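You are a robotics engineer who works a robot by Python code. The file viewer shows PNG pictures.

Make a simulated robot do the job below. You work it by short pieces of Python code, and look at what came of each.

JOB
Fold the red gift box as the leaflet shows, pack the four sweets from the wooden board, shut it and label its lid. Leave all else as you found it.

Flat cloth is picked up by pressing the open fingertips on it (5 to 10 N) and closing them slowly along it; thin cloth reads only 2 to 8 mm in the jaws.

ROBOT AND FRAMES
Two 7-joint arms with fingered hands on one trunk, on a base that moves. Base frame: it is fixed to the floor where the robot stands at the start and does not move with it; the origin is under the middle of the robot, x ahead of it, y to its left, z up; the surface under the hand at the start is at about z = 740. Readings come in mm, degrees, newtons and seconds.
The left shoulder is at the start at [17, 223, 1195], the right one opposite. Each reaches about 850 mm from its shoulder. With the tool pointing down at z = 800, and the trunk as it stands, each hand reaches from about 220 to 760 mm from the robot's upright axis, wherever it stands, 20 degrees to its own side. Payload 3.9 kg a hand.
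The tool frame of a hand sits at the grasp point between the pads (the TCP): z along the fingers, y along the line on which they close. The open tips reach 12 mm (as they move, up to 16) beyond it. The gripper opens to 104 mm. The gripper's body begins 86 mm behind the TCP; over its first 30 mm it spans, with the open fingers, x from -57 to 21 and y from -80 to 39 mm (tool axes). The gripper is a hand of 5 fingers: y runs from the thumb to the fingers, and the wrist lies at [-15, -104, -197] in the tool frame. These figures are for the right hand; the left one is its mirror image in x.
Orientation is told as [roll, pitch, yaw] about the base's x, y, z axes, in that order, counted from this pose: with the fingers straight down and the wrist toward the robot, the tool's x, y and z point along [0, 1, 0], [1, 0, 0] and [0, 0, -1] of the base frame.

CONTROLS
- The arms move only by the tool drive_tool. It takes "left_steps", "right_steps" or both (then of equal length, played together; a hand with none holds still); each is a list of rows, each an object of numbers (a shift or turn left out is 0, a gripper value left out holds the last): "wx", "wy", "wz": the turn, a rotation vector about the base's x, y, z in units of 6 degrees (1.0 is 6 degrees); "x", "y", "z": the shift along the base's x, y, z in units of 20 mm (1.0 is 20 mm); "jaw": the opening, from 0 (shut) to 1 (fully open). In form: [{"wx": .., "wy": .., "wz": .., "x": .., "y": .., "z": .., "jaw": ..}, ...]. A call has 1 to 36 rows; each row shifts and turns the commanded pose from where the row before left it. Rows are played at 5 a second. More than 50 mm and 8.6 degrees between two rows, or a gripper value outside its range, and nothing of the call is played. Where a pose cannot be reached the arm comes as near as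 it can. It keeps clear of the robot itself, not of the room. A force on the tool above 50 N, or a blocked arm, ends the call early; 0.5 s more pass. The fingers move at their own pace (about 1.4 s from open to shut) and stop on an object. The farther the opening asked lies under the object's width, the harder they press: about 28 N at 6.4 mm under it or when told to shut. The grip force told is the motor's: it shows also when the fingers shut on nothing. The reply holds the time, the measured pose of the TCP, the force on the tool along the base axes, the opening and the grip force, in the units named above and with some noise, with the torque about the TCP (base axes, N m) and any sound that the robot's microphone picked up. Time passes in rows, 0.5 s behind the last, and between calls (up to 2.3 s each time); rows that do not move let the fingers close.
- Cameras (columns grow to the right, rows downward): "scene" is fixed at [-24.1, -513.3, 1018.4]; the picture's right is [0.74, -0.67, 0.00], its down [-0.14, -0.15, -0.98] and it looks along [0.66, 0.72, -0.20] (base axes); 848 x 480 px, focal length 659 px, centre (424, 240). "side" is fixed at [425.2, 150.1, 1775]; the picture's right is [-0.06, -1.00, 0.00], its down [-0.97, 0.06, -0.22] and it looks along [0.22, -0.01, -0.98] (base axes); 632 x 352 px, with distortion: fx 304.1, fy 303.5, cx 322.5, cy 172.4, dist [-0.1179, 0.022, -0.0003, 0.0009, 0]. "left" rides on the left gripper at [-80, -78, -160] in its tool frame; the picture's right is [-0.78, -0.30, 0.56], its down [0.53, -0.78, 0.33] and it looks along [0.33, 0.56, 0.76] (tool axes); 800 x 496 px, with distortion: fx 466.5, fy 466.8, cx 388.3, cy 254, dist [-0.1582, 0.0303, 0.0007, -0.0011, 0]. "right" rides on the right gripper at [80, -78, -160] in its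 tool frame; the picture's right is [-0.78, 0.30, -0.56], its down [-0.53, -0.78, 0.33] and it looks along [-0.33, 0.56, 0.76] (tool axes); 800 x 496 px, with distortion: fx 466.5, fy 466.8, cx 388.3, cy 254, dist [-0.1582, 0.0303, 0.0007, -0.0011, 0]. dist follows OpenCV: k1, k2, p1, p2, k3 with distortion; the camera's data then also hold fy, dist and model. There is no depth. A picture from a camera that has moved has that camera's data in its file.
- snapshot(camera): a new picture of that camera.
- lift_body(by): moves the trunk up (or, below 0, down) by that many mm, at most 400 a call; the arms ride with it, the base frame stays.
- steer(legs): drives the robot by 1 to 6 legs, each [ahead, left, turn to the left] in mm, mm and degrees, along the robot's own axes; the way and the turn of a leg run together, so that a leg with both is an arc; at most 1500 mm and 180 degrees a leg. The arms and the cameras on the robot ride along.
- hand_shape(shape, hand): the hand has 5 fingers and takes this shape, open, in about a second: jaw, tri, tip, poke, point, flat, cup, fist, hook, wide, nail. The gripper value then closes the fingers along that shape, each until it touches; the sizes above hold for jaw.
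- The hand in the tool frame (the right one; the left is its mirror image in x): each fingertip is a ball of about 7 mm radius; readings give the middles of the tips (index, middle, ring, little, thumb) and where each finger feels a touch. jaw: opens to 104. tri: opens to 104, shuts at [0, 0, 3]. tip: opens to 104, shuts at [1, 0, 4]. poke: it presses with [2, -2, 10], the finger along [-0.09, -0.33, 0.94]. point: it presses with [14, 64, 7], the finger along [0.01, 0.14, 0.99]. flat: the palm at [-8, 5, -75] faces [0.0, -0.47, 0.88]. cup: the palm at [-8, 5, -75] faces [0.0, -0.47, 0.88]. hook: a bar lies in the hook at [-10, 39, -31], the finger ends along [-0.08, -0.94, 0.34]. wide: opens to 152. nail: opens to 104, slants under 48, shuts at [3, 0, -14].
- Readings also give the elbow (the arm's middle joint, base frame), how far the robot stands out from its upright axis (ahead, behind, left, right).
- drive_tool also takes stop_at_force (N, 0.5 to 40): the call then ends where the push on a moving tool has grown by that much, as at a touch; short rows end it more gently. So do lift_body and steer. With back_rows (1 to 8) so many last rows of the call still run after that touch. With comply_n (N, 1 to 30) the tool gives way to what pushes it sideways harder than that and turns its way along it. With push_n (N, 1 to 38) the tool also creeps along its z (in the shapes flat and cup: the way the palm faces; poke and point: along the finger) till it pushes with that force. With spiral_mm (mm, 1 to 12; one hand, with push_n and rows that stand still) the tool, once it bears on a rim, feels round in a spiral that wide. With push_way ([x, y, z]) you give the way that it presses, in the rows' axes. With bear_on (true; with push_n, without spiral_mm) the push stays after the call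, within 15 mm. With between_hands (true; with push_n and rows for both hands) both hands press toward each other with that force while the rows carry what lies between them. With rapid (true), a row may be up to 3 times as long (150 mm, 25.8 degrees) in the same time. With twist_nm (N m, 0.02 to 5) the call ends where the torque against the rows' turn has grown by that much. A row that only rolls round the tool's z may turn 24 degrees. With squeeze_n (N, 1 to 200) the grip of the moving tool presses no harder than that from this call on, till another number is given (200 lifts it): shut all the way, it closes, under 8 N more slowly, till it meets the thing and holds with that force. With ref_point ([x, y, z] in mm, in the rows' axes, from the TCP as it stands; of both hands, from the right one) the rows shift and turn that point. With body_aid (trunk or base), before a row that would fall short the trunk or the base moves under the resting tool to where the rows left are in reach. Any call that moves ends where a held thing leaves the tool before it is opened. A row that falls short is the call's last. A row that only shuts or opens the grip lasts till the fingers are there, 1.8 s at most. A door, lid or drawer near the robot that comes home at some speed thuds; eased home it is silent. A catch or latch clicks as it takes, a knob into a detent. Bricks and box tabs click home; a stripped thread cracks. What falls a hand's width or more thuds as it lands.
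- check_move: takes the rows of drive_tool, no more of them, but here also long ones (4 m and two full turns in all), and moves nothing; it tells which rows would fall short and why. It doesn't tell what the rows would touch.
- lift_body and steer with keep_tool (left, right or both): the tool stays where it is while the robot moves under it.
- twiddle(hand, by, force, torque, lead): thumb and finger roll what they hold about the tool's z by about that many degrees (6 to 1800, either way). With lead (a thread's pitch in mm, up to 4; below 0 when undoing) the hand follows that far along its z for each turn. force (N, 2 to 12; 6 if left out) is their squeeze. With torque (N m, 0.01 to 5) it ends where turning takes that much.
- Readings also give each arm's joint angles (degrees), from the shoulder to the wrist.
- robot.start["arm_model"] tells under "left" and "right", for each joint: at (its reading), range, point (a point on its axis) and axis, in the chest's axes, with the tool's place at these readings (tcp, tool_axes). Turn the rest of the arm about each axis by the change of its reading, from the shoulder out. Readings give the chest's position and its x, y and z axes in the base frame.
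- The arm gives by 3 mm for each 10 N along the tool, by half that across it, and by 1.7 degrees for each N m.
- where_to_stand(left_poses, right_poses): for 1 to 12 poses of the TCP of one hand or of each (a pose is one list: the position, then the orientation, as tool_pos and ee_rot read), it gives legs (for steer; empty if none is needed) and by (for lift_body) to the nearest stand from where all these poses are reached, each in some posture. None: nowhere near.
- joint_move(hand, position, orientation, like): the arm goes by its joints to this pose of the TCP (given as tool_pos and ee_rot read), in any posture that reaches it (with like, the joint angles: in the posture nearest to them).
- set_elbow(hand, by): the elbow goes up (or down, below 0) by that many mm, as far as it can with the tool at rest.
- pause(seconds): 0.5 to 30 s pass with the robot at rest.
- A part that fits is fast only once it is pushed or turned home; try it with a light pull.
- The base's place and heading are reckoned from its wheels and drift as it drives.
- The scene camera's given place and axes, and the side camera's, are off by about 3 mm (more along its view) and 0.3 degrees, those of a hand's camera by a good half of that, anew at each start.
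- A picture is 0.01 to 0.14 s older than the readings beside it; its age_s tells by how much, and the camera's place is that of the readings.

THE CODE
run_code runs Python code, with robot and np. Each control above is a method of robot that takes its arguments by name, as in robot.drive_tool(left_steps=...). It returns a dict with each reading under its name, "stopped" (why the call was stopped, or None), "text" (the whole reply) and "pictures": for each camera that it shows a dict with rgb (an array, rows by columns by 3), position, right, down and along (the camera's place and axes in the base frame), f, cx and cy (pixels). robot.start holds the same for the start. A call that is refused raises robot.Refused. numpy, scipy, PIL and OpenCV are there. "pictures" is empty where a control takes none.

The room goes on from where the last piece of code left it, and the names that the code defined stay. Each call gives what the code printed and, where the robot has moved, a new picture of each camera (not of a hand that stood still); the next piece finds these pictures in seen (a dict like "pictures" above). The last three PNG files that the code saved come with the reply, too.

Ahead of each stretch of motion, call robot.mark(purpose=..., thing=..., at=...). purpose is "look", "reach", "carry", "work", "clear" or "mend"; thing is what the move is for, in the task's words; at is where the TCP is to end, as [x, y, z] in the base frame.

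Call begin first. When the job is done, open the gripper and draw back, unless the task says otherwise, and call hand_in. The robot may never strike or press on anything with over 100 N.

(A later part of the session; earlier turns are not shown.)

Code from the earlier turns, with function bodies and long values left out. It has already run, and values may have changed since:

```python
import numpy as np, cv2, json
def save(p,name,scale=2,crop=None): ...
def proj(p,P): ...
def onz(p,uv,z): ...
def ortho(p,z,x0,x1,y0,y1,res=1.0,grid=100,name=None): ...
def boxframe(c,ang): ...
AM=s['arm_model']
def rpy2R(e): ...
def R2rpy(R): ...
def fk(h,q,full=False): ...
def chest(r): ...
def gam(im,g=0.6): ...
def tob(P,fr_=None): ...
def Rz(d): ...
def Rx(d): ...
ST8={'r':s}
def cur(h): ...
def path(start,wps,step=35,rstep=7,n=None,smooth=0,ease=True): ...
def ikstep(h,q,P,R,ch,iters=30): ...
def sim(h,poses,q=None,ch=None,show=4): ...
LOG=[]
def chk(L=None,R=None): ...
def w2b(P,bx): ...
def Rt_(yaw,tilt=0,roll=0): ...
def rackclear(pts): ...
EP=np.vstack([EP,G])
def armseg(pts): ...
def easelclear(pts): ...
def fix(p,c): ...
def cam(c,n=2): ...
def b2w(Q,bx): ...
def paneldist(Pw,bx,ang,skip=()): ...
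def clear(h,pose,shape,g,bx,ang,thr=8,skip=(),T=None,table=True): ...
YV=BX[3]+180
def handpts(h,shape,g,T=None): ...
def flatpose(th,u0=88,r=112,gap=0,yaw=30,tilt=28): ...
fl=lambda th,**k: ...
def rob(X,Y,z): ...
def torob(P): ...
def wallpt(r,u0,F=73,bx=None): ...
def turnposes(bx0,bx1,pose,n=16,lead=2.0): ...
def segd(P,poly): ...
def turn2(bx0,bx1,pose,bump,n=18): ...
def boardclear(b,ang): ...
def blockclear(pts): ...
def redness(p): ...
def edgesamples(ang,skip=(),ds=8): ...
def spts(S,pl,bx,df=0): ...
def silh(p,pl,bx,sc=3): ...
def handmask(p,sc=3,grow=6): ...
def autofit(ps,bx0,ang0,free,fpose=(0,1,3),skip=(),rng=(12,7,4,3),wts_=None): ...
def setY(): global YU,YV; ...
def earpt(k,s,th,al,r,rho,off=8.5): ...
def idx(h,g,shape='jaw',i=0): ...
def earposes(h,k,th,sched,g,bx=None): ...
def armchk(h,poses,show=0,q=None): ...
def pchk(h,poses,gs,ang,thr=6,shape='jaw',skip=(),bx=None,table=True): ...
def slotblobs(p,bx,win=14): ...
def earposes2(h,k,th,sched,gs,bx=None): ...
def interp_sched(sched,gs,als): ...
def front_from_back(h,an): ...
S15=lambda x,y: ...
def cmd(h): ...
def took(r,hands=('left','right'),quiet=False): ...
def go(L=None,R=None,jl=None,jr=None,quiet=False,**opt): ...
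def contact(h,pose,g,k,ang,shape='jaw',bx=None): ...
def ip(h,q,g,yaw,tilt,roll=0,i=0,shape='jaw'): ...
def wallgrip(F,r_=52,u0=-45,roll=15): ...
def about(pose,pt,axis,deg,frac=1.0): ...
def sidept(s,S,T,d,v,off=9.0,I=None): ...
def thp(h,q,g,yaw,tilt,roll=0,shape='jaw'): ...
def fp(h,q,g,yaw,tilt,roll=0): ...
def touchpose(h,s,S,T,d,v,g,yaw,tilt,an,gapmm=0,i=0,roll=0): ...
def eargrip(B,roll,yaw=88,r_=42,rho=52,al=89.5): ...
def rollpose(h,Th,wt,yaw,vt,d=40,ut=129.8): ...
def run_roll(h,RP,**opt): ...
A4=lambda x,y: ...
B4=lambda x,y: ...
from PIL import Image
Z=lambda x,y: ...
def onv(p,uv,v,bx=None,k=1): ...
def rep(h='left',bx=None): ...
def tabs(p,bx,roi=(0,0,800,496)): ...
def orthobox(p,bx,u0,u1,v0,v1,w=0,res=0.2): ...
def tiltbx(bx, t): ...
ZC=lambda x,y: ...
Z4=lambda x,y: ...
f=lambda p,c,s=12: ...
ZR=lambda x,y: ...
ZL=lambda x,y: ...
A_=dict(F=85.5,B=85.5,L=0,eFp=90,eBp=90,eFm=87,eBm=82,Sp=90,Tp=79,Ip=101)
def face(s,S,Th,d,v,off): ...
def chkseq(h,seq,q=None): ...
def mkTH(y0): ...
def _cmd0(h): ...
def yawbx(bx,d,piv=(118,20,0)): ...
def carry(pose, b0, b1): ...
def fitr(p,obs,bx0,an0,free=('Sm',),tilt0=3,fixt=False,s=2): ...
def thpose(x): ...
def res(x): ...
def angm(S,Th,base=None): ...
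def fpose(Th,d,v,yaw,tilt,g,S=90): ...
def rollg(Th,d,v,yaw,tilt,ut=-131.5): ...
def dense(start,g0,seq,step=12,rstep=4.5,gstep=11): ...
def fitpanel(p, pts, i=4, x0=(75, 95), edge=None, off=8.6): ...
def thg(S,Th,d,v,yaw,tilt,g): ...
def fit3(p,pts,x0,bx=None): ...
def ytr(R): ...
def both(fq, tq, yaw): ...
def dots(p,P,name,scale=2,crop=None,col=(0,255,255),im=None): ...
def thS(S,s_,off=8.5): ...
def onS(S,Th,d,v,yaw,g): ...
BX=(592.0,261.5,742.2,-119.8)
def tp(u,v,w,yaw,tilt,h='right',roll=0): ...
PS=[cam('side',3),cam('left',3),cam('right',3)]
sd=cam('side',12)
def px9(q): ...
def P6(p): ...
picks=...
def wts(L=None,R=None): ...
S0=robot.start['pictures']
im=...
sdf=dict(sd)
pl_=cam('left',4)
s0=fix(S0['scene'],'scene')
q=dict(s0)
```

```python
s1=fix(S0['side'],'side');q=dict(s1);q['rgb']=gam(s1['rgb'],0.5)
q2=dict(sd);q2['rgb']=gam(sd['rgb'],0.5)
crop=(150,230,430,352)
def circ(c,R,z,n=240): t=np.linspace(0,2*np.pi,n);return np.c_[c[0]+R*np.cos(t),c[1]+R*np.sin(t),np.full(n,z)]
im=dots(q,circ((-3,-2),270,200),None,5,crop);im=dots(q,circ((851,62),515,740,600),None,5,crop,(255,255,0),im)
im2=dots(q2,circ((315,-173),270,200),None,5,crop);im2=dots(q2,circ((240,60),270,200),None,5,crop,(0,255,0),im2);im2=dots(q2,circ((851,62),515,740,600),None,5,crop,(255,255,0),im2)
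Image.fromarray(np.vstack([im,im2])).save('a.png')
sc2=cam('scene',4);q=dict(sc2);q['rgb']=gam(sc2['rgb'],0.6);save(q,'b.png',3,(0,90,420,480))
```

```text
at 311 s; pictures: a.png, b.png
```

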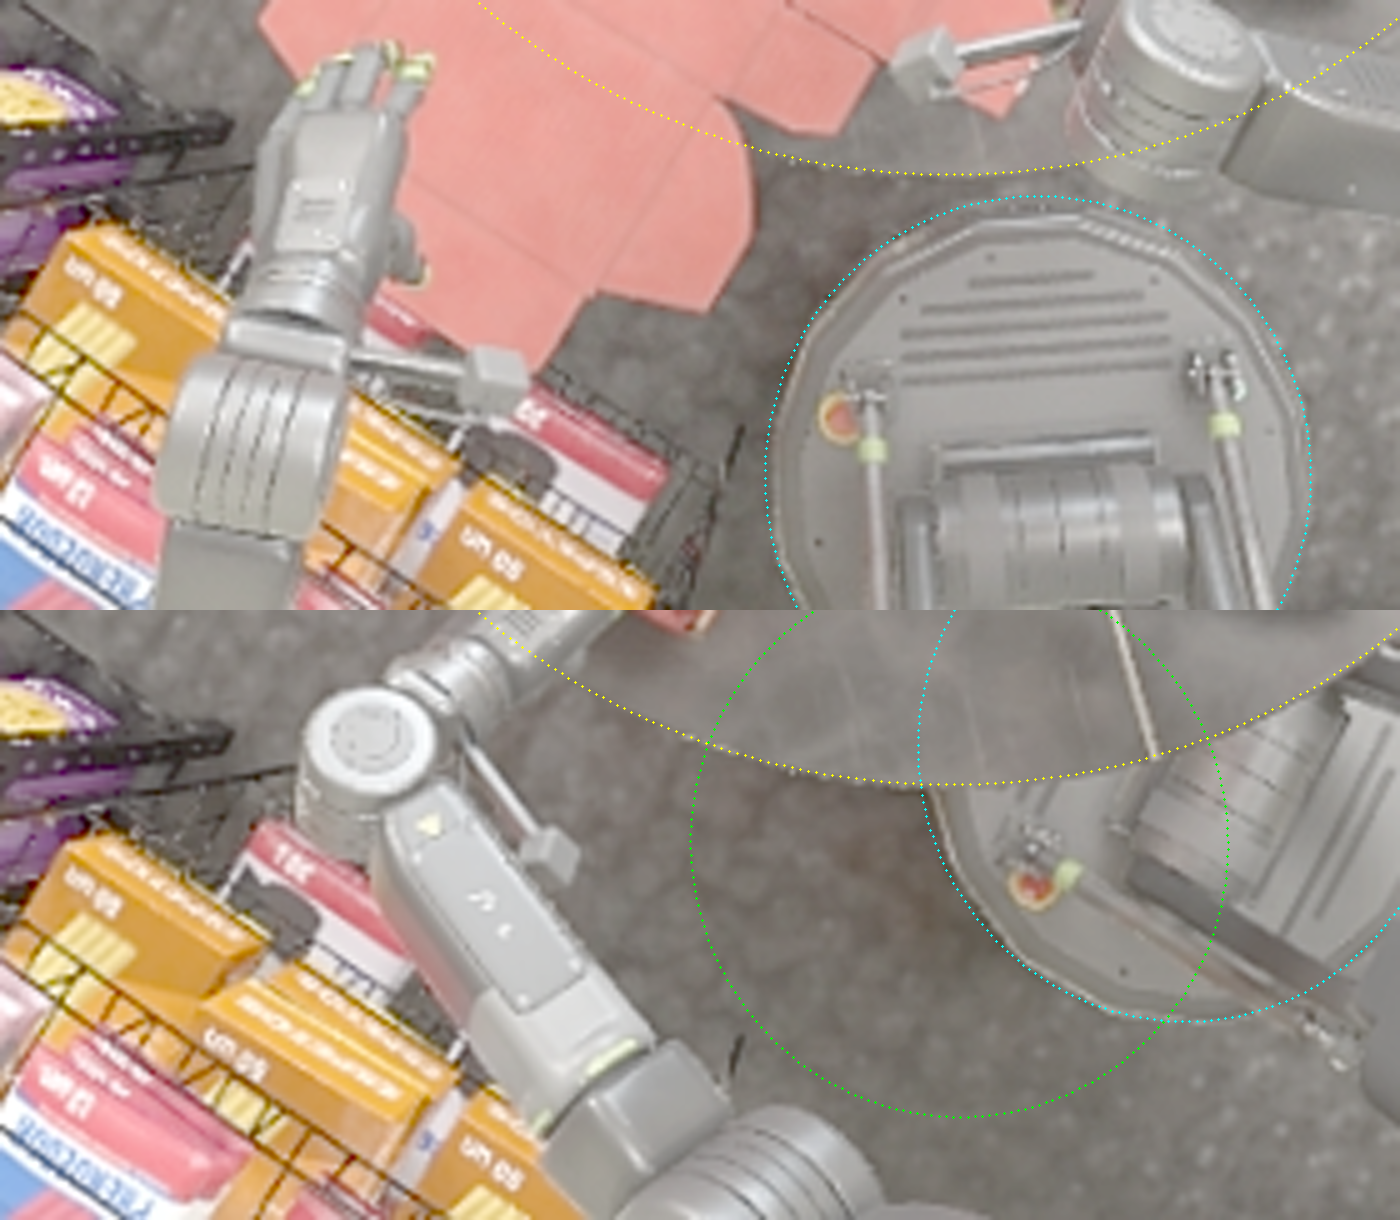

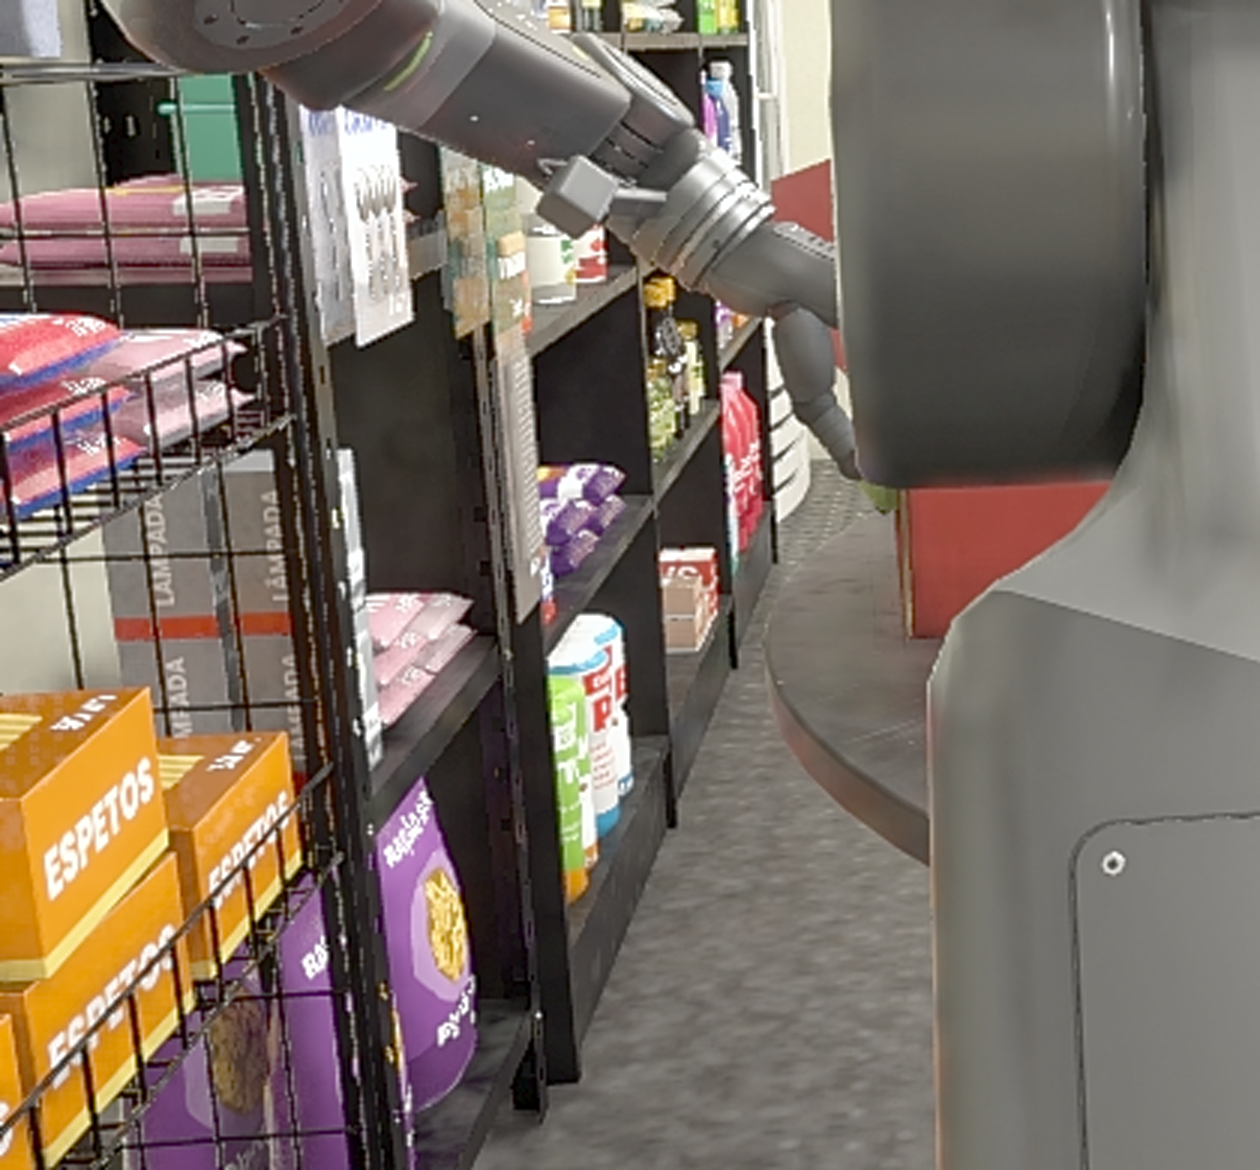

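```python
A_.update(Sm=90,Tm=90,Im=90,eFm=90,eBm=90,F=85,B=86,L=1)
def chestat(x,y,h,z): return np.array([x,y,z])+Rz(h)@np.array([-30.,0,0]),Rz(h)
def robp(st,X,Y,z): return np.array([st[0],st[1],z])+Rz(st[2])@np.array([X,Y,0.])
def armpts(h,q,ch): 
    p,r_,pts,axs=fk(h,np.array(q,float),True);return ch[0]+pts@ch[1].T,(ch[0]+ch[1]@p,ch[1]@r_)
def armbox(pts,bx,an):
    seg=np.vstack([pts[1]+np.linspace(0,1,14)[:,None]*(pts[3]-pts[1]),pts[3]+np.linspace(0,1,14)[:,None]*(pts[5]-pts[3])])
    d=paneldist(seg,bx,an);k=min(d,key=lambda k:d[k].min());return round(d[k].min()),k
def simat(h,poses,q,ch,bx=None,an=None,lab=''):
    o=sim(h,poses,q=np.array(q,float),ch=ch,show=0)
    print(lab,h,'err',round(max(x[1] for x in o),1),round(max(x[2] for x in o),1),'rack',round(min(rackclear(x[3]) for x in o)),'easel',round(min(easelclear(x[3]) for x in o)),'block',round(min(blockclear(x[3]) for x in o)),'box',min(armbox(x[3],bx,an) for x in o) if bx else '','q',o[-1][0].round(),'elb',o[-1][3][3].round())
    return o
STA=(315.5,-173.6,56.4);STB=(245,55,78)
BX2=(560,305,742.2,-100)
L0=cur('left');L1=carry(L0,BX,BX2);print(L1[0].round(),R2rpy(L1[1]).round())
chA=chest(ST8['r'])
pl1=path(L0,[L1],step=12,rstep=3)
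o=simat('left',pl1,ST8['r']['left_joint angles'],chA)
up=(L1[0]+[0,0,70],L1[1])
for X,Y,z,yw,tl in ((300,60,1080,-50,15),(320,80,1080,-60,20),(300,100,1100,-70,25),(300,60,1050,-70,30)):
    pk=(robp(STA,X,Y,z),Rt_(STA[2]+yw,tl))
    o2=simat('left',path(L1,[up,pk],step=25,rstep=6),o[-1][0],chA,lab=str((X,Y,z,yw,tl)))
    for f in (0.5,1):
      for cz in (1270,1130):
        st=np.array(STA)+(np.array(STB)-STA)*f
        pts,po=armpts('left',o2[-1][0],chestat(*st,cz));Pw=po[0]+handpts('left','jaw',30)[0]@po[1].T
        qq=tob(Pw,boxframe((595,254),-34.2));d=np.linalg.norm(np.stack([np.maximum(qq[:,0]-280,0),np.maximum(qq[:,1]+500,0),np.maximum(qq[:,2]-1003,0)],1),axis=1).min()
        print('   ',f,cz,'rack arm',round(rackclear(pts)),'hand',round(d),'box',clear('left',po,'jaw',30,BX2,A_,thr=150)[:1],'elb',pts[3].round(),'tcp',po[0].round())
```

```text
[434. 307. 801.] [  1. -12. -22.]
 left err 0.0 0.0 rack 125 easel 772 block 480 box  q [ 36.  37. -50.  69. -81.  56. 102.] elb [  74.  194. 1054.]
(300, 60, 1080, -50, 15) left err 17.9 4.2 rack 120 easel 706 block 319 box  q [  16.    0.  -10.  144. -144.  114.  172.] elb [197.  44. 959.]
    0.5 1270 rack arm 190 hand 283 box [(99, 'cam', 'table')] elb [126. 138. 963.] tcp [ 348.  254. 1068.]
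    0.5 1130 rack arm 184 hand 212 box [(99, 'cam', 'table')] elb [126. 138. 823.] tcp [348. 254. 928.]
    1 1270 rack arm 80 hand 145 box [(99, 'cam', 'table')] elb [ 56. 219. 963.] tcp [ 253.  375. 1068.]
    1 1130 rack arm 67 hand 90 box [(99, 'cam', 'table')] elb [ 56. 219. 823.] tcp [253. 375. 928.]
(320, 80, 1080, -60, 20) left err 0.0 0.0 rack 120 easel 759 block 441 box  q [  17.   22.   -8.  141. -119.   91.  172.] elb [ 94. 111. 983.]
    0.5 1270 rack arm 110 hand 262 box [(99, 'cam', 'table')] elb [ 12. 184. 987.] tcp [ 333.  272. 1083.]
    0.5 1130 rack arm 100 hand 166 box [(99, 'cam', 'table')] elb [ 12. 184. 847.] tcp [333. 272. 943.]
    1 1270 rack arm 75 hand 133 box [(99, 'cam', 'table')] elb [-64. 243. 987.] tcp [ 235.  390. 1083.]
    1 1130 rack arm 3 hand 63 box [(99, 'cam', 'table')] elb [-64. 243. 847.] tcp [235. 390. 943.]
(300, 100, 1100, -70, 25) left err 0.0 0.0 rack 120 easel 793 block 503 box  q [ 36.  69. -39. 139. -89.  42. 167.] elb [ -68.  193. 1172.]
    0.5 1270 rack arm 213 hand 250 box [(99, 'cam', 'table')] elb [-162.  235. 1176.] tcp [ 307.  261. 1103.]
    0.5 1130 rack arm 82 hand 137 box [(99, 'cam', 'table')] elb [-162.  235. 1036.] tcp [307. 261. 963.]
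    1 1270 rack arm 214 hand 134 box [(99, 'cam', 'table')] elb [-245.  261. 1176.] tcp [ 211.  375. 1103.]
    1 1130 rack arm 79 hand 57 box [(99, 'cam', 'table')] elb [-245.  261. 1036.] tcp [211. 375. 963.]
(300, 60, 1050, -70, 30) left err 0.0 0.0 rack 119 easel 755 block 477 box  q [  26.   60.  -42.  138. -104.   35.  167.] elb [ -47.  181. 1116.]
    0.5 1270 rack arm 156 hand 212 box [(99, 'cam', 'table')] elb [-140.  227. 1121.] tcp [ 344.  246. 1053.]
    0.5 1130 rack arm 53 hand 131 box [(99, 'cam', 'table')] elb [-140.  227.  981.] tcp [344. 246. 913.]
    1 1270 rack arm 152 hand 135 box [(99, 'cam', 'table')] elb [-221.  257. 1121.] tcp [ 250.  367. 1053.]
    1 1130 rack arm 15 hand 29 box [(99, 'cam', 'table')] elb [-221.  257.  981.] tcp [250. 367. 913.]
at 311 s; pictures: none, as the robot has not moved
```

```python
def rackd(Pw):
    qq=tob(np.atleast_2d(Pw),boxframe((595,254),-34.2));return np.linalg.norm(np.stack([np.maximum(qq[:,0]-280,0),np.maximum(qq[:,1]+500,0),np.maximum(qq[:,2]-1003,0)],1),axis=1)
def handclear(h,po,g,bx,an,shape='jaw'):
    P,Rr,N=handpts(h,shape,g);Pw=po[0]+P@po[1].T;d=paneldist(Pw,bx,an)
    return round((rackd(Pw)-Rr).min()),round(min((x-Rr).min() for x in d.values()))
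qL1=o[-1][0]
for X,Y,z,yw,tl in ((360,60,1080,-85,15),(360,60,1100,-85,40),(330,60,1100,-90,30),(400,60,1090,-85,20),(360,20,1080,-90,45),(330,20,1040,-90,30)):
    pk=(robp(STA,X,Y,z),Rt_(STA[2]+yw,tl))
    o2=simat('left',path(L1,[up,pk],step=25,rstep=6),qL1,chA,lab=str((X,Y,z,yw,tl)))
    q_=o2[-1][0];pts,po=armpts('left',q_,chestat(*STB,1270));print('   B hi rack',round(rackclear(pts)),handclear('left',po,30,BX2,A_),po[0].round())
    for cz in np.linspace(1270,1130,8): q_,e,ea,pts=ikstep('left',q_,po[0],po[1],chestat(*STB,cz))
    print('   B lo keep: rack',round(rackclear(pts)),'err',round(e),q_.round(),pts[3].round())
```

```text
(360, 60, 1080, -85, 15) left err 0.0 0.0 rack 120 easel 748 block 503 box  q [ 53.  46. -49. 118. -85.  65. 154.] elb [  56.  242. 1135.]
   B hi rack 147 (124, 171) [ 263.  425. 1083.]
   B lo keep: rack 65 err 0 [ 72.  42. -44. 114. -74.  76. 165.] [-122.  394. 1068.]
(360, 60, 1100, -85, 40) left err 0.0 0.0 rack 120 easel 781 block 503 box  q [ 35.  50. -36. 116. -64.  50. 129.] elb [   9.  203. 1096.]
   B hi rack 128 (126, 196) [ 263.  426. 1103.]
   B lo keep: rack 56 err 0 [ 56.  49. -34. 118. -62.  55. 150.] [-165.  349. 1021.]
(330, 60, 1100, -90, 30) left err 0.0 0.0 rack 120 easel 775 block 503 box  q [ 42.  51. -41. 121. -70.  56. 138.] elb [  15.  219. 1118.]
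   B hi rack 149 (138, 197) [ 257.  396. 1103.]
   B lo keep: rack 63 err 0 [ 63.  48. -37. 119. -63.  65. 156.] [-155.  366. 1043.]
(400, 60, 1090, -85, 20) left err 0.0 0.0 rack 120 easel 760 block 503 box  q [ 53.  43. -47. 109. -80.  64. 146.] elb [  69.  243. 1131.]
   B hi rack 139 (117, 180) [ 271.  465. 1093.]
   B lo keep: rack 60 err 0 [ 71.  40. -43. 106. -72.  74. 158.] [-113.  397. 1063.]
(360, 20, 1080, -90, 45) left err 0.0 0.0 rack 120 easel 738 block 497 box  q [ 33.  41. -38. 111. -62.  52. 121.] elb [  46.  194. 1063.]
   B hi rack 88 (98, 155) [ 302.  417. 1083.]
   B lo keep: rack 15 err 0 [ 52.  42. -37. 115. -61.  53. 143.] [-133.  357.  990.]
(330, 20, 1040, -90, 30) left err 0.0 0.0 rack 120 easel 718 block 481 box  q [ 38.  44. -47. 118. -79.  52. 136.] elb [  39.  207. 1084.]
   B hi rack 107 (110, 127) [ 296.  388. 1043.]
   B lo keep: rack 28 err 0 [ 56.  43. -42. 122. -73.  59. 156.] [-135.  365. 1007.]
at 311 s; pictures: none, as the robot has not moved
```

```python
BX2=(565,305,742.2,-100)
R0_=cur('right');Rup=(R0_[0]+[0,0,115],Rt_(YV+88,0))
RT=(np.array([830,170,930.]),Rt_(85,10))
o=simat('right',path(R0_,[Rup,RT],step=25,rstep=6),ST8['r']['right_joint angles'],chA,BX,A_)
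q_=o[-1][0]
for f in np.linspace(0,1,9):
    q_,e,ea,pts=ikstep('right',q_,*RT,chestat(*(np.array(STA)+(np.array(STB)-STA)*f),1270))
print('B hi',q_.round(),e,pts[3].round(),round(easelclear(pts)),armbox(pts,BX2,A_))
for cz in np.linspace(1270,1130,8): q_,e,ea,pts=ikstep('right',q_,*RT,chestat(*STB,cz))
print('B lo',q_.round(),e,pts[3].round(),round(easelclear(pts)),round(blockclear(pts)),armbox(pts,BX2,A_))
chB=chestat(*STB,1130)
picks={'purple':(np.array([958,354,759.]),Rt_(103.5,0)),'pink':(np.array([978,458,759.]),Rt_(48,0)),'choc':(np.array([1057,271,759.]),Rt_(43,0)),'blue':(np.array([1059,377,759.]),Rt_(47,0))}
prev=RT
for k,p in picks.items():
    up_=(p[0]+[0,0,50],p[1]);via=(b2w([-200,15,115],BX2),Rt_(70,0));over=(b2w([-30,5,110],BX2),Rt_(80,0));dn=(b2w([-30,5,12],BX2),Rt_(80,0))
    o=simat('right',path(prev,[via,up_,p] if k!='purple' else [up_,p],step=25,rstep=6),q_,chB,BX2,A_,k);q_=o[-1][0]
    o=simat('right',path(p,[up_,via,over,dn],step=25,rstep=6),q_,chB,BX2,A_,'  place');q_=o[-1][0];prev=over
print()
for q_ in ([10,10,-35,115,-80,10,100],[15,8,-40,125,-70,0,100],[5,5,-40,125,-60,20,90],[20,5,-45,120,-60,20,90]):
    ptsA,poA=armpts('left',q_,chA);print(q_,'A tcp rob',torob(poA[0]).round(),'z axis',(Rz(-STA[2])@poA[1][:,2]).round(2),'y',(Rz(-STA[2])@poA[1][:,1]).round(2),'elb',torob(ptsA[3]).round())
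    for cz in (1270,1130):
        pts,po=armpts('left',q_,chestat(*STB,cz));print('    B',cz,round(rackclear(pts)),handclear('left',po,30,BX2,A_),po[0].round(),pts[3].round())
```

```text
right err 0.0 0.0 rack 697 easel 206 block 306 box (95, 'Wm') q [ 104.   39. -146.   85.   -6.   -3.  119.] elb [ 811. -188. 1313.]
B hi [ 124.  138. -126.  109.   90.  -47.  -39.] 0.047187038685294204 [ 655. -212. 1130.] 206 (371, 'Sm')
B lo [ 118.  133. -102.  116.   96.  -63.  -26.] 0.0008758818415762115 [ 675. -215. 1027.] 179 206 (371, 'Sm')
purple right err 0.0 0.0 rack 543 easel 162 block 210 box (242, 'Wm') q [  78.   68. -119.   40.  164.  -50.  -86.] elb [ 786.   85. 1091.]
  place right err 9.3 1.2 rack 532 easel 168 block 175 box (134, 'F') q [  99.   74. -146.  135.    7.  -52.   97.] elb [ 794.   50. 1128.]
pink right err 9.7 1.2 rack 543 easel 168 block 176 box (137, 'Wm') q [  91.   53. -145.   44.  124.  -19.   17.] elb [ 758.  169. 1115.]
  place right err 9.3 1.2 rack 532 easel 168 block 164 box (134, 'F') q [  99.   74. -146.  135.    7.  -52.   97.] elb [ 794.   50. 1128.]
choc right err 9.7 1.2 rack 543 easel 139 block 176 box (202, 'K') q [  99.   78. -146.   55.  124.  -17.   -0.] elb [ 795.   30. 1125.]
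  place right err 9.3 1.2 rack 532 easel 139 block 187 box (134, 'F') q [  99.   74. -146.  135.    7.  -52.   97.] elb [ 794.   50. 1128.]
blue right err 9.7 1.2 rack 543 easel 168 block 176 box (199, 'Wm') q [  80.   57. -140.   27.  159.  -27.  -23.] elb [ 768.  139. 1083.]
  place right err 9.3 1.2 rack 532 easel 168 block 172 box (134, 'F') q [  99.   74. -146.  135.    7.  -52.   97.] elb [ 794.   50. 1128.]

[10, 10, -35, 115, -80, 10, 100] A tcp rob [ 410.  -90. 1132.] z axis [ 0.61 -0.77 -0.2 ] y [ 0.12 -0.16  0.98] elb [ 77. 267. 950.]
    B 1270 75 (99, 91) [ 420.  444. 1135.] [  1. 191. 954.]
    B 1130 75 (81, 15) [420. 444. 995.] [  1. 191. 814.]
[15, 8, -40, 125, -70, 0, 100] A tcp rob [ 362.  -95. 1252.] z axis [ 0.54 -0.84  0.06] y [0.07 0.11 0.99] elb [104. 255. 956.]
    B 1270 77 (162, 192) [ 414.  396. 1255.] [ 19. 214. 960.]
    B 1130 77 (112, 76) [ 414.  396. 1115.] [ 19. 214. 820.]
[5, 5, -40, 125, -60, 20, 90] A tcp rob [ 281. -128. 1217.] z axis [ 0.29 -0.96  0.06] y [0.06 0.08 1.  ] elb [ 48. 238. 942.]
    B 1270 122 (158, 186) [ 430.  310. 1221.] [ 24. 157. 946.]
    B 1130 122 (131, 104) [ 430.  310. 1081.] [ 24. 157. 806.]
[20, 5, -45, 120, -60, 20, 90] A tcp rob [ 284. -163. 1248.] z axis [ 0.22 -0.98  0.03] y [-0.13  0.    0.99] elb [130. 236. 964.]
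    B 1270 70 (187, 197) [ 465.  306. 1251.] [ 42. 236. 968.]
    B 1130 70 (141, 110) [ 465.  306. 1111.] [ 42. 236. 828.]
at 311 s; pictures: none, as the robot has not moved
```

```python
for h in ('right','left'):
  last=None
  for i,r in enumerate(LOG):
    q_=np.array(r[h+'_joint angles'])
    if last is None or np.abs(q_-last).max()>28:
        P=np.array(r[h+'_tool_pos']);y=ytr(rpy2R(r[h+'_ee_rot']));s=''
        print(h[0],i,torob(P).round().astype(int),'yaw %.0f tilt %.0f roll %.0f'%(y[0]-56.5,y[1],y[2]),q_.round().astype(int).tolist(),'elb',torob(r[h+'_elbow']).round().astype(int));last=q_
```

```text
r 0 [206 -78 956] yaw -60 tilt 0 roll 0 [70, 24, -72, 107, -144, 95, -106] elb [-143  -81 1089]
r 3 [ 245 -695 1110] yaw -47 tilt -42 roll 44 [69, 99, -54, 44, -63, 100, -152] elb [ -11 -549 1224]
r 5 [ 438 -219 1110] yaw 49 tilt 30 roll 0 [36, 71, -18, 121, 97, -47, -12] elb [  96 -527 1111]
r 6 [ 495 -146  796] yaw 89 tilt 15 roll -0 [43, 31, -44, 66, 99, -72, -80] elb [ 219 -379  991]
r 26 [261 -37 782] yaw 91 tilt -0 roll 0 [28, 38, -62, 120, 58, -63, -28] elb [ 145 -416  960]
r 35 [486 -91 794] yaw 91 tilt 17 roll -0 [42, 21, -49, 50, 101, -68, -92] elb [ 227 -327 1043]
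r 38 [390  35 797] yaw -0 tilt 17 roll 0 [1, -1, -47, 96, -42, -61, 56] elb [  26 -207  938]
r 39 [ 535 -219  818] yaw 4 tilt 0 roll 0 [26, 27, -33, 85, 21, -60, 25] elb [ 153 -363 1007]
r 41 [ 500 -107  789] yaw 10 tilt 17 roll -0 [13, 18, -36, 90, -8, -44, 37] elb [  94 -311  962]
r 42 [390 -98 806] yaw -7 tilt 19 roll -0 [-6, 12, -36, 109, -37, -60, 55] elb [ -11 -278  944]
r 43 [ 342 -179  768] yaw 6 tilt 14 roll 15 [-12, 41, -32, 110, -4, -27, 57] elb [ -30 -430 1018]
r 45 [407 -88 797] yaw -3 tilt 17 roll -0 [0, 15, -40, 106, -30, -60, 55] elb [  27 -296  944]
r 48 [559 -66 771] yaw 3 tilt 26 roll 8 [16, 6, -31, 71, -23, -24, 50] elb [ 117 -245  958]
r 49 [385 -47 843] yaw -2 tilt 14 roll 14 [-3, 15, -37, 116, -17, -58, 50] elb [   6 -295  948]
r 72 [ 541 -129  849] yaw 82 tilt -1 roll -7 [47, 25, -49, 66, 76, -64, -64] elb [ 237 -350 1069]
r 75 [ 515 -123  784] yaw 83 tilt 2 roll -45 [22, 31, -49, 84, 46, -22, -67] elb [ 131 -384 1006]
r 85 [512   0 760] yaw 34 tilt -0 roll 0 [28, 3, -38, 68, 20, -52, -1] elb [ 178 -229  983]
r 93 [535  75 810] yaw 55 tilt 21 roll -7 [31, 5, -45, 66, 44, -30, -30] elb [ 189 -236  989]
r 98 [ 454 -239  829] yaw 21 tilt 42 roll 0 [-8, 38, -22, 96, 42, 4, -9] elb [  -7 -425 1002]
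r 111 [ 486 -127  895] yaw 50 tilt 39 roll -0 [47, 53, -83, 93, 37, 12, 22] elb [ 166 -472 1121]
r 112 [478 -47 870] yaw 73 tilt 21 roll 0 [84, 31, -129, 82, 24, 19, 53] elb [ 293 -375 1219]
r 115 [ 475 -155  811] yaw 79 tilt 43 roll -0 [56, 32, -109, 42, 17, 68, 44] elb [ 243 -384 1105]
r 117 [ 486 -162  820] yaw 76 tilt 56 roll 0 [47, 17, -96, 6, 18, 94, 47] elb [ 242 -305 1046]
r 118 [507 -89 786] yaw 90 tilt 4 roll -0 [75, 16, -130, 48, -10, 42, 75] elb [ 312 -302 1176]
l 0 [492 207 925] yaw -62 tilt -0 roll 0 [7, 57, -1, 123, 49, -77, 23] elb [ 416  589 1022]
l 6 [471  39 790] yaw -26 tilt -0 roll -0 [35, 23, -54, 100, 23, -68, 30] elb [195 335 943]
l 11 [376 337 739] yaw -27 tilt 67 roll 27 [-16, 0, 28, 76, -34, 56, 28] elb [-62 230 877]
l 14 [423 204 962] yaw -67 tilt 34 roll 76 [-20, 23, -9, 130, -53, -7, 16] elb [-77 352 909]
l 16 [427  30 968] yaw -72 tilt 6 roll 88 [6, 18, -51, 125, -51, -44, -26] elb [ 51 308 885]
l 17 [431 184 972] yaw -69 tilt 31 roll 77 [-14, 29, -18, 131, -52, -17, 13] elb [-43 379 912]
l 18 [435 272 906] yaw -63 tilt 44 roll 69 [-21, 12, 8, 115, -47, 18, 19] elb [-88 294 892]
l 21 [416  19 759] yaw -0 tilt 0 roll 0 [18, 10, -48, 103, -9, -83, 49] elb [124 263 888]
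l 26 [294 274 712] yaw -44 tilt 28 roll 0 [-30, 51, -10, 101, -44, 23, 72] elb [ -72  475 1006]
l 31 [379  61 758] yaw -44 tilt 28 roll -0 [36, 49, -86, 110, -36, -24, 87] elb [ 145  456 1003]
l 33 [365 232 741] yaw -44 tilt 27 roll 0 [-8, 57, -30, 103, -56, 12, 94] elb [   5  495 1009]
l 34 [367 231 809] yaw -44 tilt 27 roll 0 [1, 62, -44, 102, -19, 8, 63] elb [  26  505 1100]
l 35 [329 335 902] yaw -35 tilt 0 roll 0 [48, 89, -82, 121, 66, -24, 5] elb [  29  552 1252]
l 39 [487  49 763] yaw -58 tilt -0 roll 0 [52, 26, -84, 72, 69, -32, -14] elb [ 250  349 1080]
l 49 [576 204 810] yaw -13 tilt -1 roll -0 [51, 35, -72, 72, 43, -42, 33] elb [ 231  399 1096]
l 55 [563  65 770] yaw -9 tilt 26 roll -8 [23, 14, -44, 69, -19, -22, 59] elb [149 290 976]
l 61 [365 202 780] yaw -13 tilt 12 roll -14 [4, 54, -47, 107, 7, -24, 59] elb [  37  476 1061]
l 65 [487 240 746] yaw -23 tilt 42 roll 0 [1, 24, -17, 69, -26, 20, 47] elb [ 34 355 967]
l 66 [481 118 903] yaw -58 tilt 35 roll 1 [45, 52, -76, 92, -24, 14, 80] elb [ 171  466 1116]
l 68 [467 238 815] yaw -33 tilt 38 roll -0 [-2, 35, -15, 87, -63, 22, 92] elb [ 19 404 993]
l 71 [462 110 822] yaw -79 tilt 39 roll 0 [26, 26, -31, 60, -63, 65, 80] elb [ 155  359 1002]
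l 77 [467 110 791] yaw -96 tilt -7 roll 0 [46, 25, -60, 67, -100, 68, 110] elb [ 232  346 1062]
l 84 [470 131 772] yaw -96 tilt 14 roll 0 [41, 24, -49, 49, -79, 71, 82] elb [ 218  342 1041]
l 105 [517  65 816] yaw -52 tilt -3 roll 0 [45, 24, -61, 75, -125, 52, 169] elb [ 234  338 1055]
l 106 [487 124 805] yaw -78 tilt 5 roll -0 [42, 31, -55, 70, -92, 56, 117] elb [ 212  373 1051]
l 108 [489 137 802] yaw -99 tilt 16 roll 2 [46, 24, -50, 45, -76, 76, 78] elb [ 239  342 1061]
at 311 s; pictures: none, as the robot has not moved
```

```python
def iks(h,pose,ch,n=40,seed=0,ref=None):
    rs=np.random.RandomState(seed);rg=np.array(AM[h]['range']);out=[]
    for i in range(n):
        q=np.r_[rs.uniform(-10,50),rs.uniform(5,50),rs.uniform(-60,-10),rs.uniform(60,110),rs.uniform(-140,140),rs.uniform(-80,80),rs.uniform(-150,150)]
        q,e,ea,pts=ikstep(h,q,pose[0],pose[1],ch,60)
        if e<1 and ea<0.5: out.append((q,pts))
    return out
def ikel(h,q,pose,ch,qref,it=40):
    # null-space pull of the first three joints toward qref
    q=np.array(q,float)
    for i in range(it):
        q[:3]+=0.3*(np.array(qref)-q[:3]);q,e,ea,pts=ikstep(h,q,pose[0],pose[1],ch,15)
    return q,e,pts
STC=(215,10,20);BX3=(*robp(STC,490,0,0)[:2],742.2,STC[2]-180);print(np.round(BX3))
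chC=chestat(*STC,1230)
YVc=BX3[3]+180
for psi,tip in ((0,(167,-99,178)),(25,(158,-52,178)),(50,(112,-33,178))):
    for rho in (60,80):
        R_=Rt_(YVc+psi,0,-rho);P=b2w(tip,BX3)-R_@idx('left',70);s=''
        for seedq in ([10,20,-20,100,-60,40,0],[10,20,-20,100,60,-40,-100],[10,20,-20,100,0,-40,0],[10,20,-20,100,-100,-40,60]):
            q_,e,pts=ikel('left',seedq,(P,R_),chC,[10,25,-25]);s+=str(q_.round().astype(int).tolist())+'(%d) '%e
        print(psi,rho,s,'elb',pts[3].round(),'wr',pts[5].round(),round(rackclear(pts)))
```

```text
[ 675.  178.  742. -160.]
0 60 [52, 53, -75, 81, -38, 20, 172](0) [24, 32, -17, 81, 86, -49, 14](0) [24, 32, -17, 81, 86, -49, 14](0) [24, 32, -17, 81, 86, -49, 14](0)  elb [216. 424. 982.] wr [ 510.  491. 1002.] 91
0 80 [26, 34, -26, 68, -54, 44, 171](0) [24, 30, -19, 68, 118, -48, -5](0) [24, 30, -19, 68, 118, -48, -5](0) [24, 30, -19, 68, 118, -48, -5](0)  elb [219. 415. 976.] wr [505. 507. 934.] 98
25 60 [7, 32, -20, 109, 28, -36, 76](0) [6, 32, -19, 109, 29, -36, 76](0) [6, 32, -20, 109, 28, -36, 76](0) [6, 32, -20, 109, 28, -36, 76](0)  elb [138. 397. 954.] wr [ 436.  370. 1003.] 42
25 80 [6, 37, -28, 100, 26, -5, 94](0) [2, 31, -20, 100, 61, -10, 53](0) [3, 31, -20, 100, 60, -10, 54](0) [5, 35, -26, 100, 43, -6, 75](0)  elb [123. 406. 961.] wr [424. 382. 934.] 24
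50 60 [7, 17, -35, 115, -27, -60, 118](0) [7, 17, -35, 115, -27, -60, 118](0) [7, 17, -35, 115, -27, -60, 118](0) [7, 17, -35, 115, -27, -60, 118](0)  elb [171. 317. 918.] wr [ 445.  219. 1003.] 113
50 80 [0, 16, -32, 107, -52, -36, 149](0) [-1, 15, -31, 107, -51, -35, 148](0) [-1, 15, -32, 107, -51, -36, 148](0) [1, 18, -35, 107, -52, -39, 152](0)  elb [140. 315. 917.] wr [429. 225. 935.] 89
at 311 s; pictures: none, as the robot has not moved
```

```python
def torsod(Pw,ch):
    Q=(Pw-ch[0])@ch[1]   # chest frame; torso as a box
    d=np.stack([np.maximum(np.abs(Q[:,0]-20)-120,0),np.maximum(np.abs(Q[:,1])-150,0),np.maximum(np.maximum(Q[:,2]-80,-360-Q[:,2]),0)],1);return np.linalg.norm(d,axis=1)
HP=handpts('left','jaw',40)
qR=[ikel('right',[20,60,-50,120,0,-60,20],(b2w([u,5,w],BX2),Rt_(80,0)),chB,[20,60,-50]) for u,w in ((30,12),(30,110),(-70,110))]
print([(x[0].round(),round(x[1]),x[2][3].round()) for x in qR])
RPts=np.vstack([armseg(x[2]) for x in qR]+[b2w([u,5,w],BX2)+handpts('right','jaw',60)[0][::3]@Rt_(80,0).T for u,w in ((30,12),(30,110))])
def score(q_):
    out=[]
    for cz in (1270,1130):
        ch=chestat(*STB,cz);pts,po=armpts('left',q_,ch);Pw=po[0]+HP[0][::2]@po[1].T;Rr=HP[1][::2]
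        out+=[rackclear(pts)-60,(rackd(Pw)-Rr).min()]
    d=paneldist(Pw,BX2,A_,skip=('base','eFp','eFm','eBp','eBm','Sm','Tm','Im','Ip','Wm'));out.append(min((x-Rr).min() for x in d.values()))
    out.append((np.linalg.norm(Pw[:,None]-RPts[None],axis=2).min(1)-Rr).min()-50)
    out.append((torsod(Pw,ch)-Rr).min()+30);out.append(torsod(pts[3]+np.linspace(0,1,6)[:,None]*(pts[5]-pts[3]),ch).min()-50+50)
    return np.array(out)
rs=np.random.RandomState(1);res=[]
for i in range(900):
    q_=np.array([rs.uniform(-25,12),rs.uniform(0,14),rs.uniform(-55,-10),rs.uniform(100,138),rs.uniform(-80,30),rs.uniform(-60,50),rs.uniform(50,130)])
    s=score(q_);res.append((min(s.min(),85)-0.05*np.abs(q_-qL1).sum(),q_,s))
res.sort(key=lambda x:-x[0])
for sc_,q_,s in res[:8]:
    pts,po=armpts('left',q_,chA);print(round(sc_),q_.round(),s.round(),torob(po[0]).round(),ytr(po[1]).round()-[56.5,0,0])
```

```text
[(array([ 14.,  65., -53., 138.,  12., -71.,  70.]), 0, array([761.,   6., 985.])), (array([ 25.,  69., -43., 144.,  32., -83.,  67.]), 36, array([ 775.,   21., 1017.])), (array([ 22.,  98., -47., 142.,  38., -48.,  68.]), 0, array([ 787.,  -50., 1165.]))]
34 [ -6.   5. -23. 117. -13.  49. 112.] [ 46.  64.  46.  61. 166. 125. 112.  46.] [ 276.   29. 1226.] [  31.5   40.  -148. ]
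32 [-11.  14. -28. 131. -17.   9.  73.] [ 51.  85.  47.  71. 111. 108.  70.  48.] [ 327.   -9. 1170.] [ 33.5  52.  -99. ]
32 [ -1.   9. -30. 125.  13.  25. 104.] [ 46. 100.  45.  80. 157. 155. 121.  49.] [ 319.   28. 1268.] [  20.5   19.  -145. ]
31 [ -1.  10. -32. 121. -40.  26. 111.] [45. 95. 45. 85. 96. 41. 97. 51.] [ 295.  -72. 1180.] [  15.5   53.  -109. ]
31 [  7.   1. -26. 127. -13.  28.  53.] [ 48. 131.  45.  72. 178. 150. 108.  46.] [ 319.    2. 1323.] [ 104.5   59.  -169. ]
30 [-11.  13. -27. 130. -23.  -2.  76.] [ 48.  81.  45.  68.  78. 137.  81.  47.] [ 361.   -2. 1127.] [ 27.5  48.  -83. ]
29 [ -9.  12. -31. 104. -77.  18. 128.] [ 49.  76.  49.  76.  43.  84. 104.  39.] [340. -73. 919.] [ -6.5  36.  -61. ]
29 [  7.   5. -30. 135. -36.  44.  52.] [ 45. 157.  42.  86. 208. 122.  65.  45.] [ 192.  -33. 1325.] [-206.5   47.   138. ]
at 311 s; pictures: none, as the robot has not moved
```

```python
BX2=(628,362,742.2,-90)
def tpb(bx,u,v,w,yaw,tilt=0,roll=0,h='right'):
    s=-1 if h=='right' else 1
    return (b2w([u,v,w],bx),Rt_(bx[3]+180-s*yaw,tilt,-s*roll))
def minc(h,po,shape,g,bx,an,skip=('base',)):
    P,Rr,N=handpts(h,shape,g);Pw=po[0]+P@po[1].T;d=paneldist(Pw,bx,an,skip);return min((x-Rr-1).min() for x in d.values())
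sk=('base','eFp','eFm','eBp','eBm','Sm','Sp')
for g in (42,60):
    for yaw,tl in ((0,0),(0,-10),(0,10),(90,0),(90,-10),(90,10)):
        us=[u for u in range(-100,101,4) if minc('right',tpb(BX2,u,5,12,yaw,tl),'tri',g,BX2,A_,sk)>3]
        vs=[v for v in range(-72,73,4) if minc('right',tpb(BX2,-10,v,12,yaw,tl),'tri',g,BX2,A_,sk)>3]
        print(g,yaw,tl,'u',us[:1]+us[-1:],'v',vs[:1]+vs[-1:])
for yaw in (0,45,90):
    q_,e,pts=ikel('right',[20,50,-50,110,0,-60,20],tpb(BX2,0,5,12,yaw),chB,[20,50,-45]);q2_,e2,pts2=ikel('right',q_,tpb(BX2,0,5,105,yaw),chB,[20,50,-45])
    print(yaw,q_.round(),round(e),pts[3].round(),q2_.round(),round(e2),pts2[3].round())
```

```text
42 0 0 u [-52, 88] v [-20, 28]
42 0 -10 u [-52, 88] v [-16, 32]
42 0 10 u [-52, 88] v [-28, 20]
42 90 0 u [-60, 52] v [-20, 60]
42 90 -10 u [-64, 48] v [-20, 56]
42 90 10 u [-48, 60] v [-20, 56]
60 0 0 u [-52, 88] v [-16, 20]
60 0 -10 u [-52, 88] v [-8, 28]
60 0 10 u [-52, 88] v [-24, 16]
60 90 0 u [-52, 48] v [-20, 60]
60 90 -10 u [-60, 44] v [-20, 56]
60 90 10 u [-48, 56] v [-20, 56]
0 [ 14.  73. -42. 121.  36. -47.  43.] 0 [ 779.   -7. 1029.] [ 21.  80. -34. 130.  51. -56.  41.] 0 [ 789.  -11. 1073.]
45 [ 19.  71. -39. 106.  90. -47. -40.] 0 [ 777.    6. 1022.] [ 24.  77. -32. 114.  95. -56. -33.] 0 [ 787.    0. 1060.]
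90 [ 30.  56. -37.  89.  98. -84. -86.] 0 [750.  70. 972.] [ 36.  60. -32.  96. 103. -93. -76.] 0 [763.  74. 998.]
at 311 s; pictures: none, as the robot has not moved
```

```python
def handcam(h,po):
    s=1 if h=='right' else -1;p=dict(cam0[h]);P,R=po
    p['position']=P+R@np.array([80.*s,-78,-160]);p['right']=R@np.array([-0.78,0.30*s,-0.56*s]);p['down']=R@np.array([-0.53*s,-0.78,0.33]);p['along']=R@np.array([-0.33*s,0.56,0.76]);return p
cam0={'right':PS[2],'left':PS[1]}
def jpath(h,q0,q1,ch,bx,an,g=40,shape='jaw',n=14,show=False):
    o=[]
    for t in np.linspace(0,1,n):
        pts,po=armpts(h,np.array(q0)+(np.array(q1)-q0)*t,ch);hc=handclear(h,po,g,bx,an,shape);Pw=po[0]+handpts(h,shape,g)[0]@po[1].T
        o.append([rackclear(pts),easelclear(pts),armbox(pts,bx,an)[0],hc[0],hc[1],np.linalg.norm(Pw[::3,None]-EP[None],axis=2).min(),Pw[:,2].min()-740])
        if show: print(po[0].round(),np.round(o[-1]))
    print(h,'armrack,armeasel,armbox,handrack,handbox,handeasel,height',np.min(o,0).round())
R0_=cur('right');Rup=tp(-125,12,125,85,8)
o=simat('right',path(R0_,[(R0_[0]+[0,0,80],Rt_(YV+88,0)),Rup],step=25,rstep=6),ST8['r']['right_joint angles'],chA,BX,A_);qR1=o[-1][0]
RT=(np.array([840,160,1020.]),Rt_(40,8))
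qRT,e,pts=ikel('right',[30,40,-35,90,20,-60,20],RT,chA,[30,40,-35]);print(qRT.round(),e,pts[3].round())
jpath('right',qR1,qRT,chA,BX,A_,104,show=True)
q_=qRT
for f in np.linspace(0,1,9): q_,e,ea,pts=ikstep('right',q_,*RT,chestat(*(np.array(STA)+(np.array(STB)-STA)*f),1270))
print('B',q_.round(),pts[3].round(),easelclear(armpts('right',q_,chB)[0]))
hc=handcam('right',(RT[0]-[0,0,140],RT[1]));print({k:proj(hc,p[0]).round() for k,p in picks.items()})
L0=cur('left');L1=carry(L0,BX,BX2);up=(L1[0]+[0,0,60],L1[1])
o=simat('left',path(L0,[L1,up],step=12,rstep=3),ST8['r']['left_joint angles'],chA);qL1=o[-1][0];print([x[0].round().tolist() for x in o[::4]])
for qP in ([-11,12,-28,128,-17,9,76],[-11,12,-28,122,-30,5,90],[-12,10,-26,120,-40,10,100]):
    jpath('left',qL1,qP,chA,BX2,A_,40);print(score(np.array(qP,float)).round(),torob(armpts('left',qP,chA)[1][0]).round())
```

```text
right err 0.0 0.0 rack 698 easel 236 block 305 box (95, 'Wm') q [  84.   26. -127.   60.  -13.   44.   80.] elb [ 777. -118. 1224.]
[ 44.  31. -33.  99.  16. -88.  46.] 0.00890292604060286 [ 754. -210. 1072.]
[694. 189. 867.] [751. 236. 161. 552.  44. 256. 116.]
[670. 233. 880.] [726. 238. 154. 508.  19. 281. 122.]
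[656. 272. 900.] [703. 234. 154. 476.  -6. 303. 136.]
[651. 304. 924.] [684. 224. 150. 458.  -9. 323. 154.]
[657. 327. 949.] [670. 213. 150. 454. -12. 339. 175.]
[672. 342. 972.] [661. 202. 153. 462.  -9. 352. 196.]
[692. 347. 992.] [656. 191. 158. 483.  -5. 360. 215.]
[ 717.  343. 1008.] [658. 181. 167. 514.  -7. 365. 230.]
[ 744.  330. 1019.] [664. 171. 179. 536.  -2. 366. 242.]
[ 771.  309. 1025.] [675. 161. 194. 549.  24. 352. 251.]
[ 795.  280. 1027.] [691. 153. 211. 568.  44. 320. 257.]
[ 815.  245. 1026.] [711. 145. 231. 592.  67. 277. 262.]
[ 830.  205. 1023.] [735. 138. 254. 619.  97. 236. 265.]
[ 840.  160. 1020.] [760. 133. 280. 648. 120. 197. 269.]
right armrack,armeasel,armbox,handrack,handbox,handeasel,height [656. 133. 150. 454. -12. 197. 116.]
B [-48.  38.  62. 132.  43. -72.  31.] [ 643. -201. 1099.] 223.6688294057531
{'purple': array([288., 128.]), 'pink': array([262.,  41.]), 'choc': array([408., 195.]), 'blue': array([360., 107.])}
 left err 0.1 0.0 rack 146 easel 758 block 476 box  q [ 45.  32. -53.  68. -88.  52. 121.] elb [ 117.  217. 1075.]
[[47.0, 23.0, -53.0, 46.0, -78.0, 72.0, 83.0], [45.0, 25.0, -52.0, 51.0, -80.0, 63.0, 93.0], [43.0, 26.0, -52.0, 56.0, -83.0, 53.0, 105.0], [44.0, 30.0, -53.0, 63.0, -86.0, 50.0, 116.0]]
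left armrack,armeasel,armbox,handrack,handbox,handeasel,height [146. 609. 138. 193.  30. 406. 113.]
[ 52.  83.  51.  75. 138. 110.  82.  40.] [ 339.  -15. 1149.]
left armrack,armeasel,armbox,handrack,handbox,handeasel,height [146. 610. 138. 193.  26. 409. 113.]
[ 49.  74.  49.  73. 101. 118.  91.  40.] [ 364.  -22. 1084.]
left armrack,armeasel,armbox,handrack,handbox,handeasel,height [146. 609. 138. 193.  24. 403. 113.]
[ 51.  71.  51.  71.  99. 116.  94.  36.] [ 362.  -24. 1079.]
at 311 s; pictures: none, as the robot has not moved
```

```python
RT=(np.array([835,150,1010.]),Rt_(50,10))
for wps in ([(R0_[0]+[0,0,78],Rt_(YV+88,3)),tp(-160,25,150,62,34),tp(-215,15,190,22,36),RT],[(R0_[0]+[0,0,78],Rt_(YV+88,3)),tp(-160,30,140,62,42),tp(-215,25,160,15,42),(np.array([830,140,960.]),Rt_(50,20))]):
    ps=path(R0_,wps,step=25,rstep=7,smooth=1)
    o=simat('right',ps,ST8['r']['right_joint angles'],chA,BX,A_);print(len(ps))
    for x in o[::3]: print('   ',x[0].round(),x[3][3].round())
    print(np.round([minc('right',p,'jaw',32,BX,A_) for p in ps]))
    q_=o[-1][0]
    for f in np.linspace(0,1,9): q_,e,ea,pts=ikstep('right',q_,*wps[-1],chestat(*(np.array(STA)+(np.array(STB)-STA)*f),1270))
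    print('B',q_.round(),pts[3].round())
```

```text
right err 0.0 0.0 rack 700 easel 107 block 249 box (96, 'Wm') q [ 46.  42. -43. 103.  27. -76.  47.] elb [ 785. -254. 1101.]
22
    [  74.   12. -133.   41.  -18.   45.   81.] [ 719.  -69. 1166.]
    [  81.   21. -128.   53.  -14.   45.   79.] [ 760. -100. 1203.]
    [  76.   38. -117.   68.   -5.   36.   70.] [ 803. -181. 1193.]
    [  64.   50. -100.   79.    7.   29.   57.] [ 814. -259. 1163.]
    [ 45.  57. -76.  94.  18.   5.  44.] [ 803. -324. 1134.]
    [ 22.  52. -42. 106.  13. -22.  43.] [ 762. -355. 1072.]
    [ 34.  49. -43. 108.  21. -53.  46.] [ 778. -311. 1086.]
    [ 46.  42. -43. 103.  27. -76.  47.] [ 785. -254. 1101.]
[  9.   9.   9.   9.  18.  29.  41.  51.  56.  58.  59.  63.  69.  74.
  79.  79.  77.  78.  83.  90.  99. 106.]
B [ 38. 129. -88. 130.  -9. -22. 121.] [ 706. -150. 1420.]
 right err 0.1 0.0 rack 700 easel 90 block 133 box (96, 'Wm') q [ 17.  13.  -6. 107.   1. -67.  15.] elb [ 624. -239.  966.]
23
    [  74.   12. -133.   41.  -18.   45.   81.] [ 719.  -69. 1166.]
    [  80.   21. -128.   53.  -14.   45.   78.] [ 759.  -99. 1202.]
    [  74.   36. -115.   65.   -4.   39.   66.] [ 798. -176. 1182.]
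    [ 60.  46. -98.  70.   9.  40.  52.] [ 804. -246. 1142.]
    [ 44.  54. -80.  85.  24.  22.  35.] [ 797. -311. 1118.]
    [ 10.  45. -34.  98.  33.  -3.  10.] [ 722. -368. 1031.]
    [  2.  23. -10. 107.  17. -31.   8.] [ 625. -337.  963.]
    [ 14.  13.  -6. 108.   3. -62.  14.] [ 619. -254.  961.]
[ 9.  9.  9.  9. 15. 23. 32. 41. 49. 56. 62. 69. 73. 78. 82. 87. 89. 88.
 85. 83. 85. 89. 94.]
B [-49.  19.  57. 128.  46. -44.   4.] [ 543. -226. 1064.]
at 311 s; pictures: none, as the robot has not moved
```

```python
RT=(np.array([925,225,905.]),Rt_(62,14))
c0=cmd('right');print('cmd R',w2b(c0[0],BX).round(1),'cmd L',w2b(cmd('left')[0],BX).round(1))
st=(R0_[0]+[0,0,1],R0_[1])
wps=[(R0_[0]+[0,0,76],Rt_(YV+88,3)),tp(-160,25,138,62,36),tp(-235,-15,160,25,36),RT]
psR=[(c0[0]+(st[0]-c0[0])*0.55,st[1]),st,st]+path(st,wps,step=25,rstep=7,smooth=1);gR=[0,20,34]+[34]*5+[60]
o=simat('right',psR,ST8['r']['right_joint angles'],chA,BX,A_);print(len(psR))
for x in o[::3]: print('   ',x[0].round(),x[3][3].round())
print(np.round([minc('right',p,'jaw',60 if i>8 else 34,BX,A_) for i,p in enumerate(psR)]))
print([round(w2b(p[0],BX)[2]) for p in psR])
q_=o[-1][0]
for f in np.linspace(0,1,9): q_,e,ea,pts=ikstep('right',q_,*RT,chestat(*(np.array(STA)+(np.array(STB)-STA)*f),1270))
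print('B',q_.round(),pts[3].round())
for cz in np.linspace(1270,1130,8): q_,e,ea,pts=ikstep('right',q_,*RT,chestat(*STB,cz))
print('B lo',q_.round(),pts[3].round(),round(blockclear(pts)))
hc=handcam('right',RT);print({k:proj(hc,p[0]).round() for k,p in picks.items()})
chk(R=psR)
```

```text
cmd R [-123.7    4.    -1.7] cmd L [127.9  20.   43.5]
 right err 0.1 0.0 rack 695 easel 94 block 255 box (90, 'Wm') q [ 58.  37. -68.  61.  44. -32.  30.] elb [ 787. -200. 1130.]
24
    [  70.    9. -133.   33.  -18.   47.   80.] [ 702.  -64. 1145.]
    [  74.   12. -133.   41.  -18.   45.   81.] [ 720.  -69. 1167.]
    [  80.   22. -128.   54.  -13.   45.   78.] [ 762. -104. 1201.]
    [  74.   38. -115.   67.   -3.   37.   67.] [ 802. -185. 1183.]
    [ 60.  48. -98.  75.   9.  32.  54.] [ 808. -257. 1149.]
    [ 46.  54. -78.  86.  21.  11.  42.] [ 801. -309. 1127.]
    [ 35.  50. -56.  88.  25. -11.  35.] [ 781. -314. 1090.]
    [ 52.  43. -65.  73.  37. -26.  34.] [ 792. -244. 1117.]
[  7.   9.   9.  10.  10.  10.   9.  16.  25.  41.  51.  54.  53.  49.
  47.  48.  50.  48.  48.  57.  74.  94. 103. 107.]
[7, 14, 14, 29, 51, 74, 90, 101, 109, 117, 125, 133, 139, 144, 148, 152, 156, 159, 161, 161, 162, 162, 162, 163]
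B [ 42. 102. -94.  96. -62. -13. 163.] [ 778.  -83. 1305.]
B lo [ 32. 120. -72. 106. -50.  -0. 159.] [ 739. -116. 1257.] 324
{'purple': array([264., 260.]), 'pink': array([273., 167.]), 'choc': array([384., 362.]), 'blue': array([360., 254.])}
check: every row is in reach
right fingertips at the last pose, as now bent (base frame): [[923.0, 235.0, 906.0], [937.0, 228.0, 907.0], [951.0, 220.0, 909.0], [963.0, 210.0, 921.0], [917.0, 218.0, 903.0]]
at 311 s; pictures: scene, side
```

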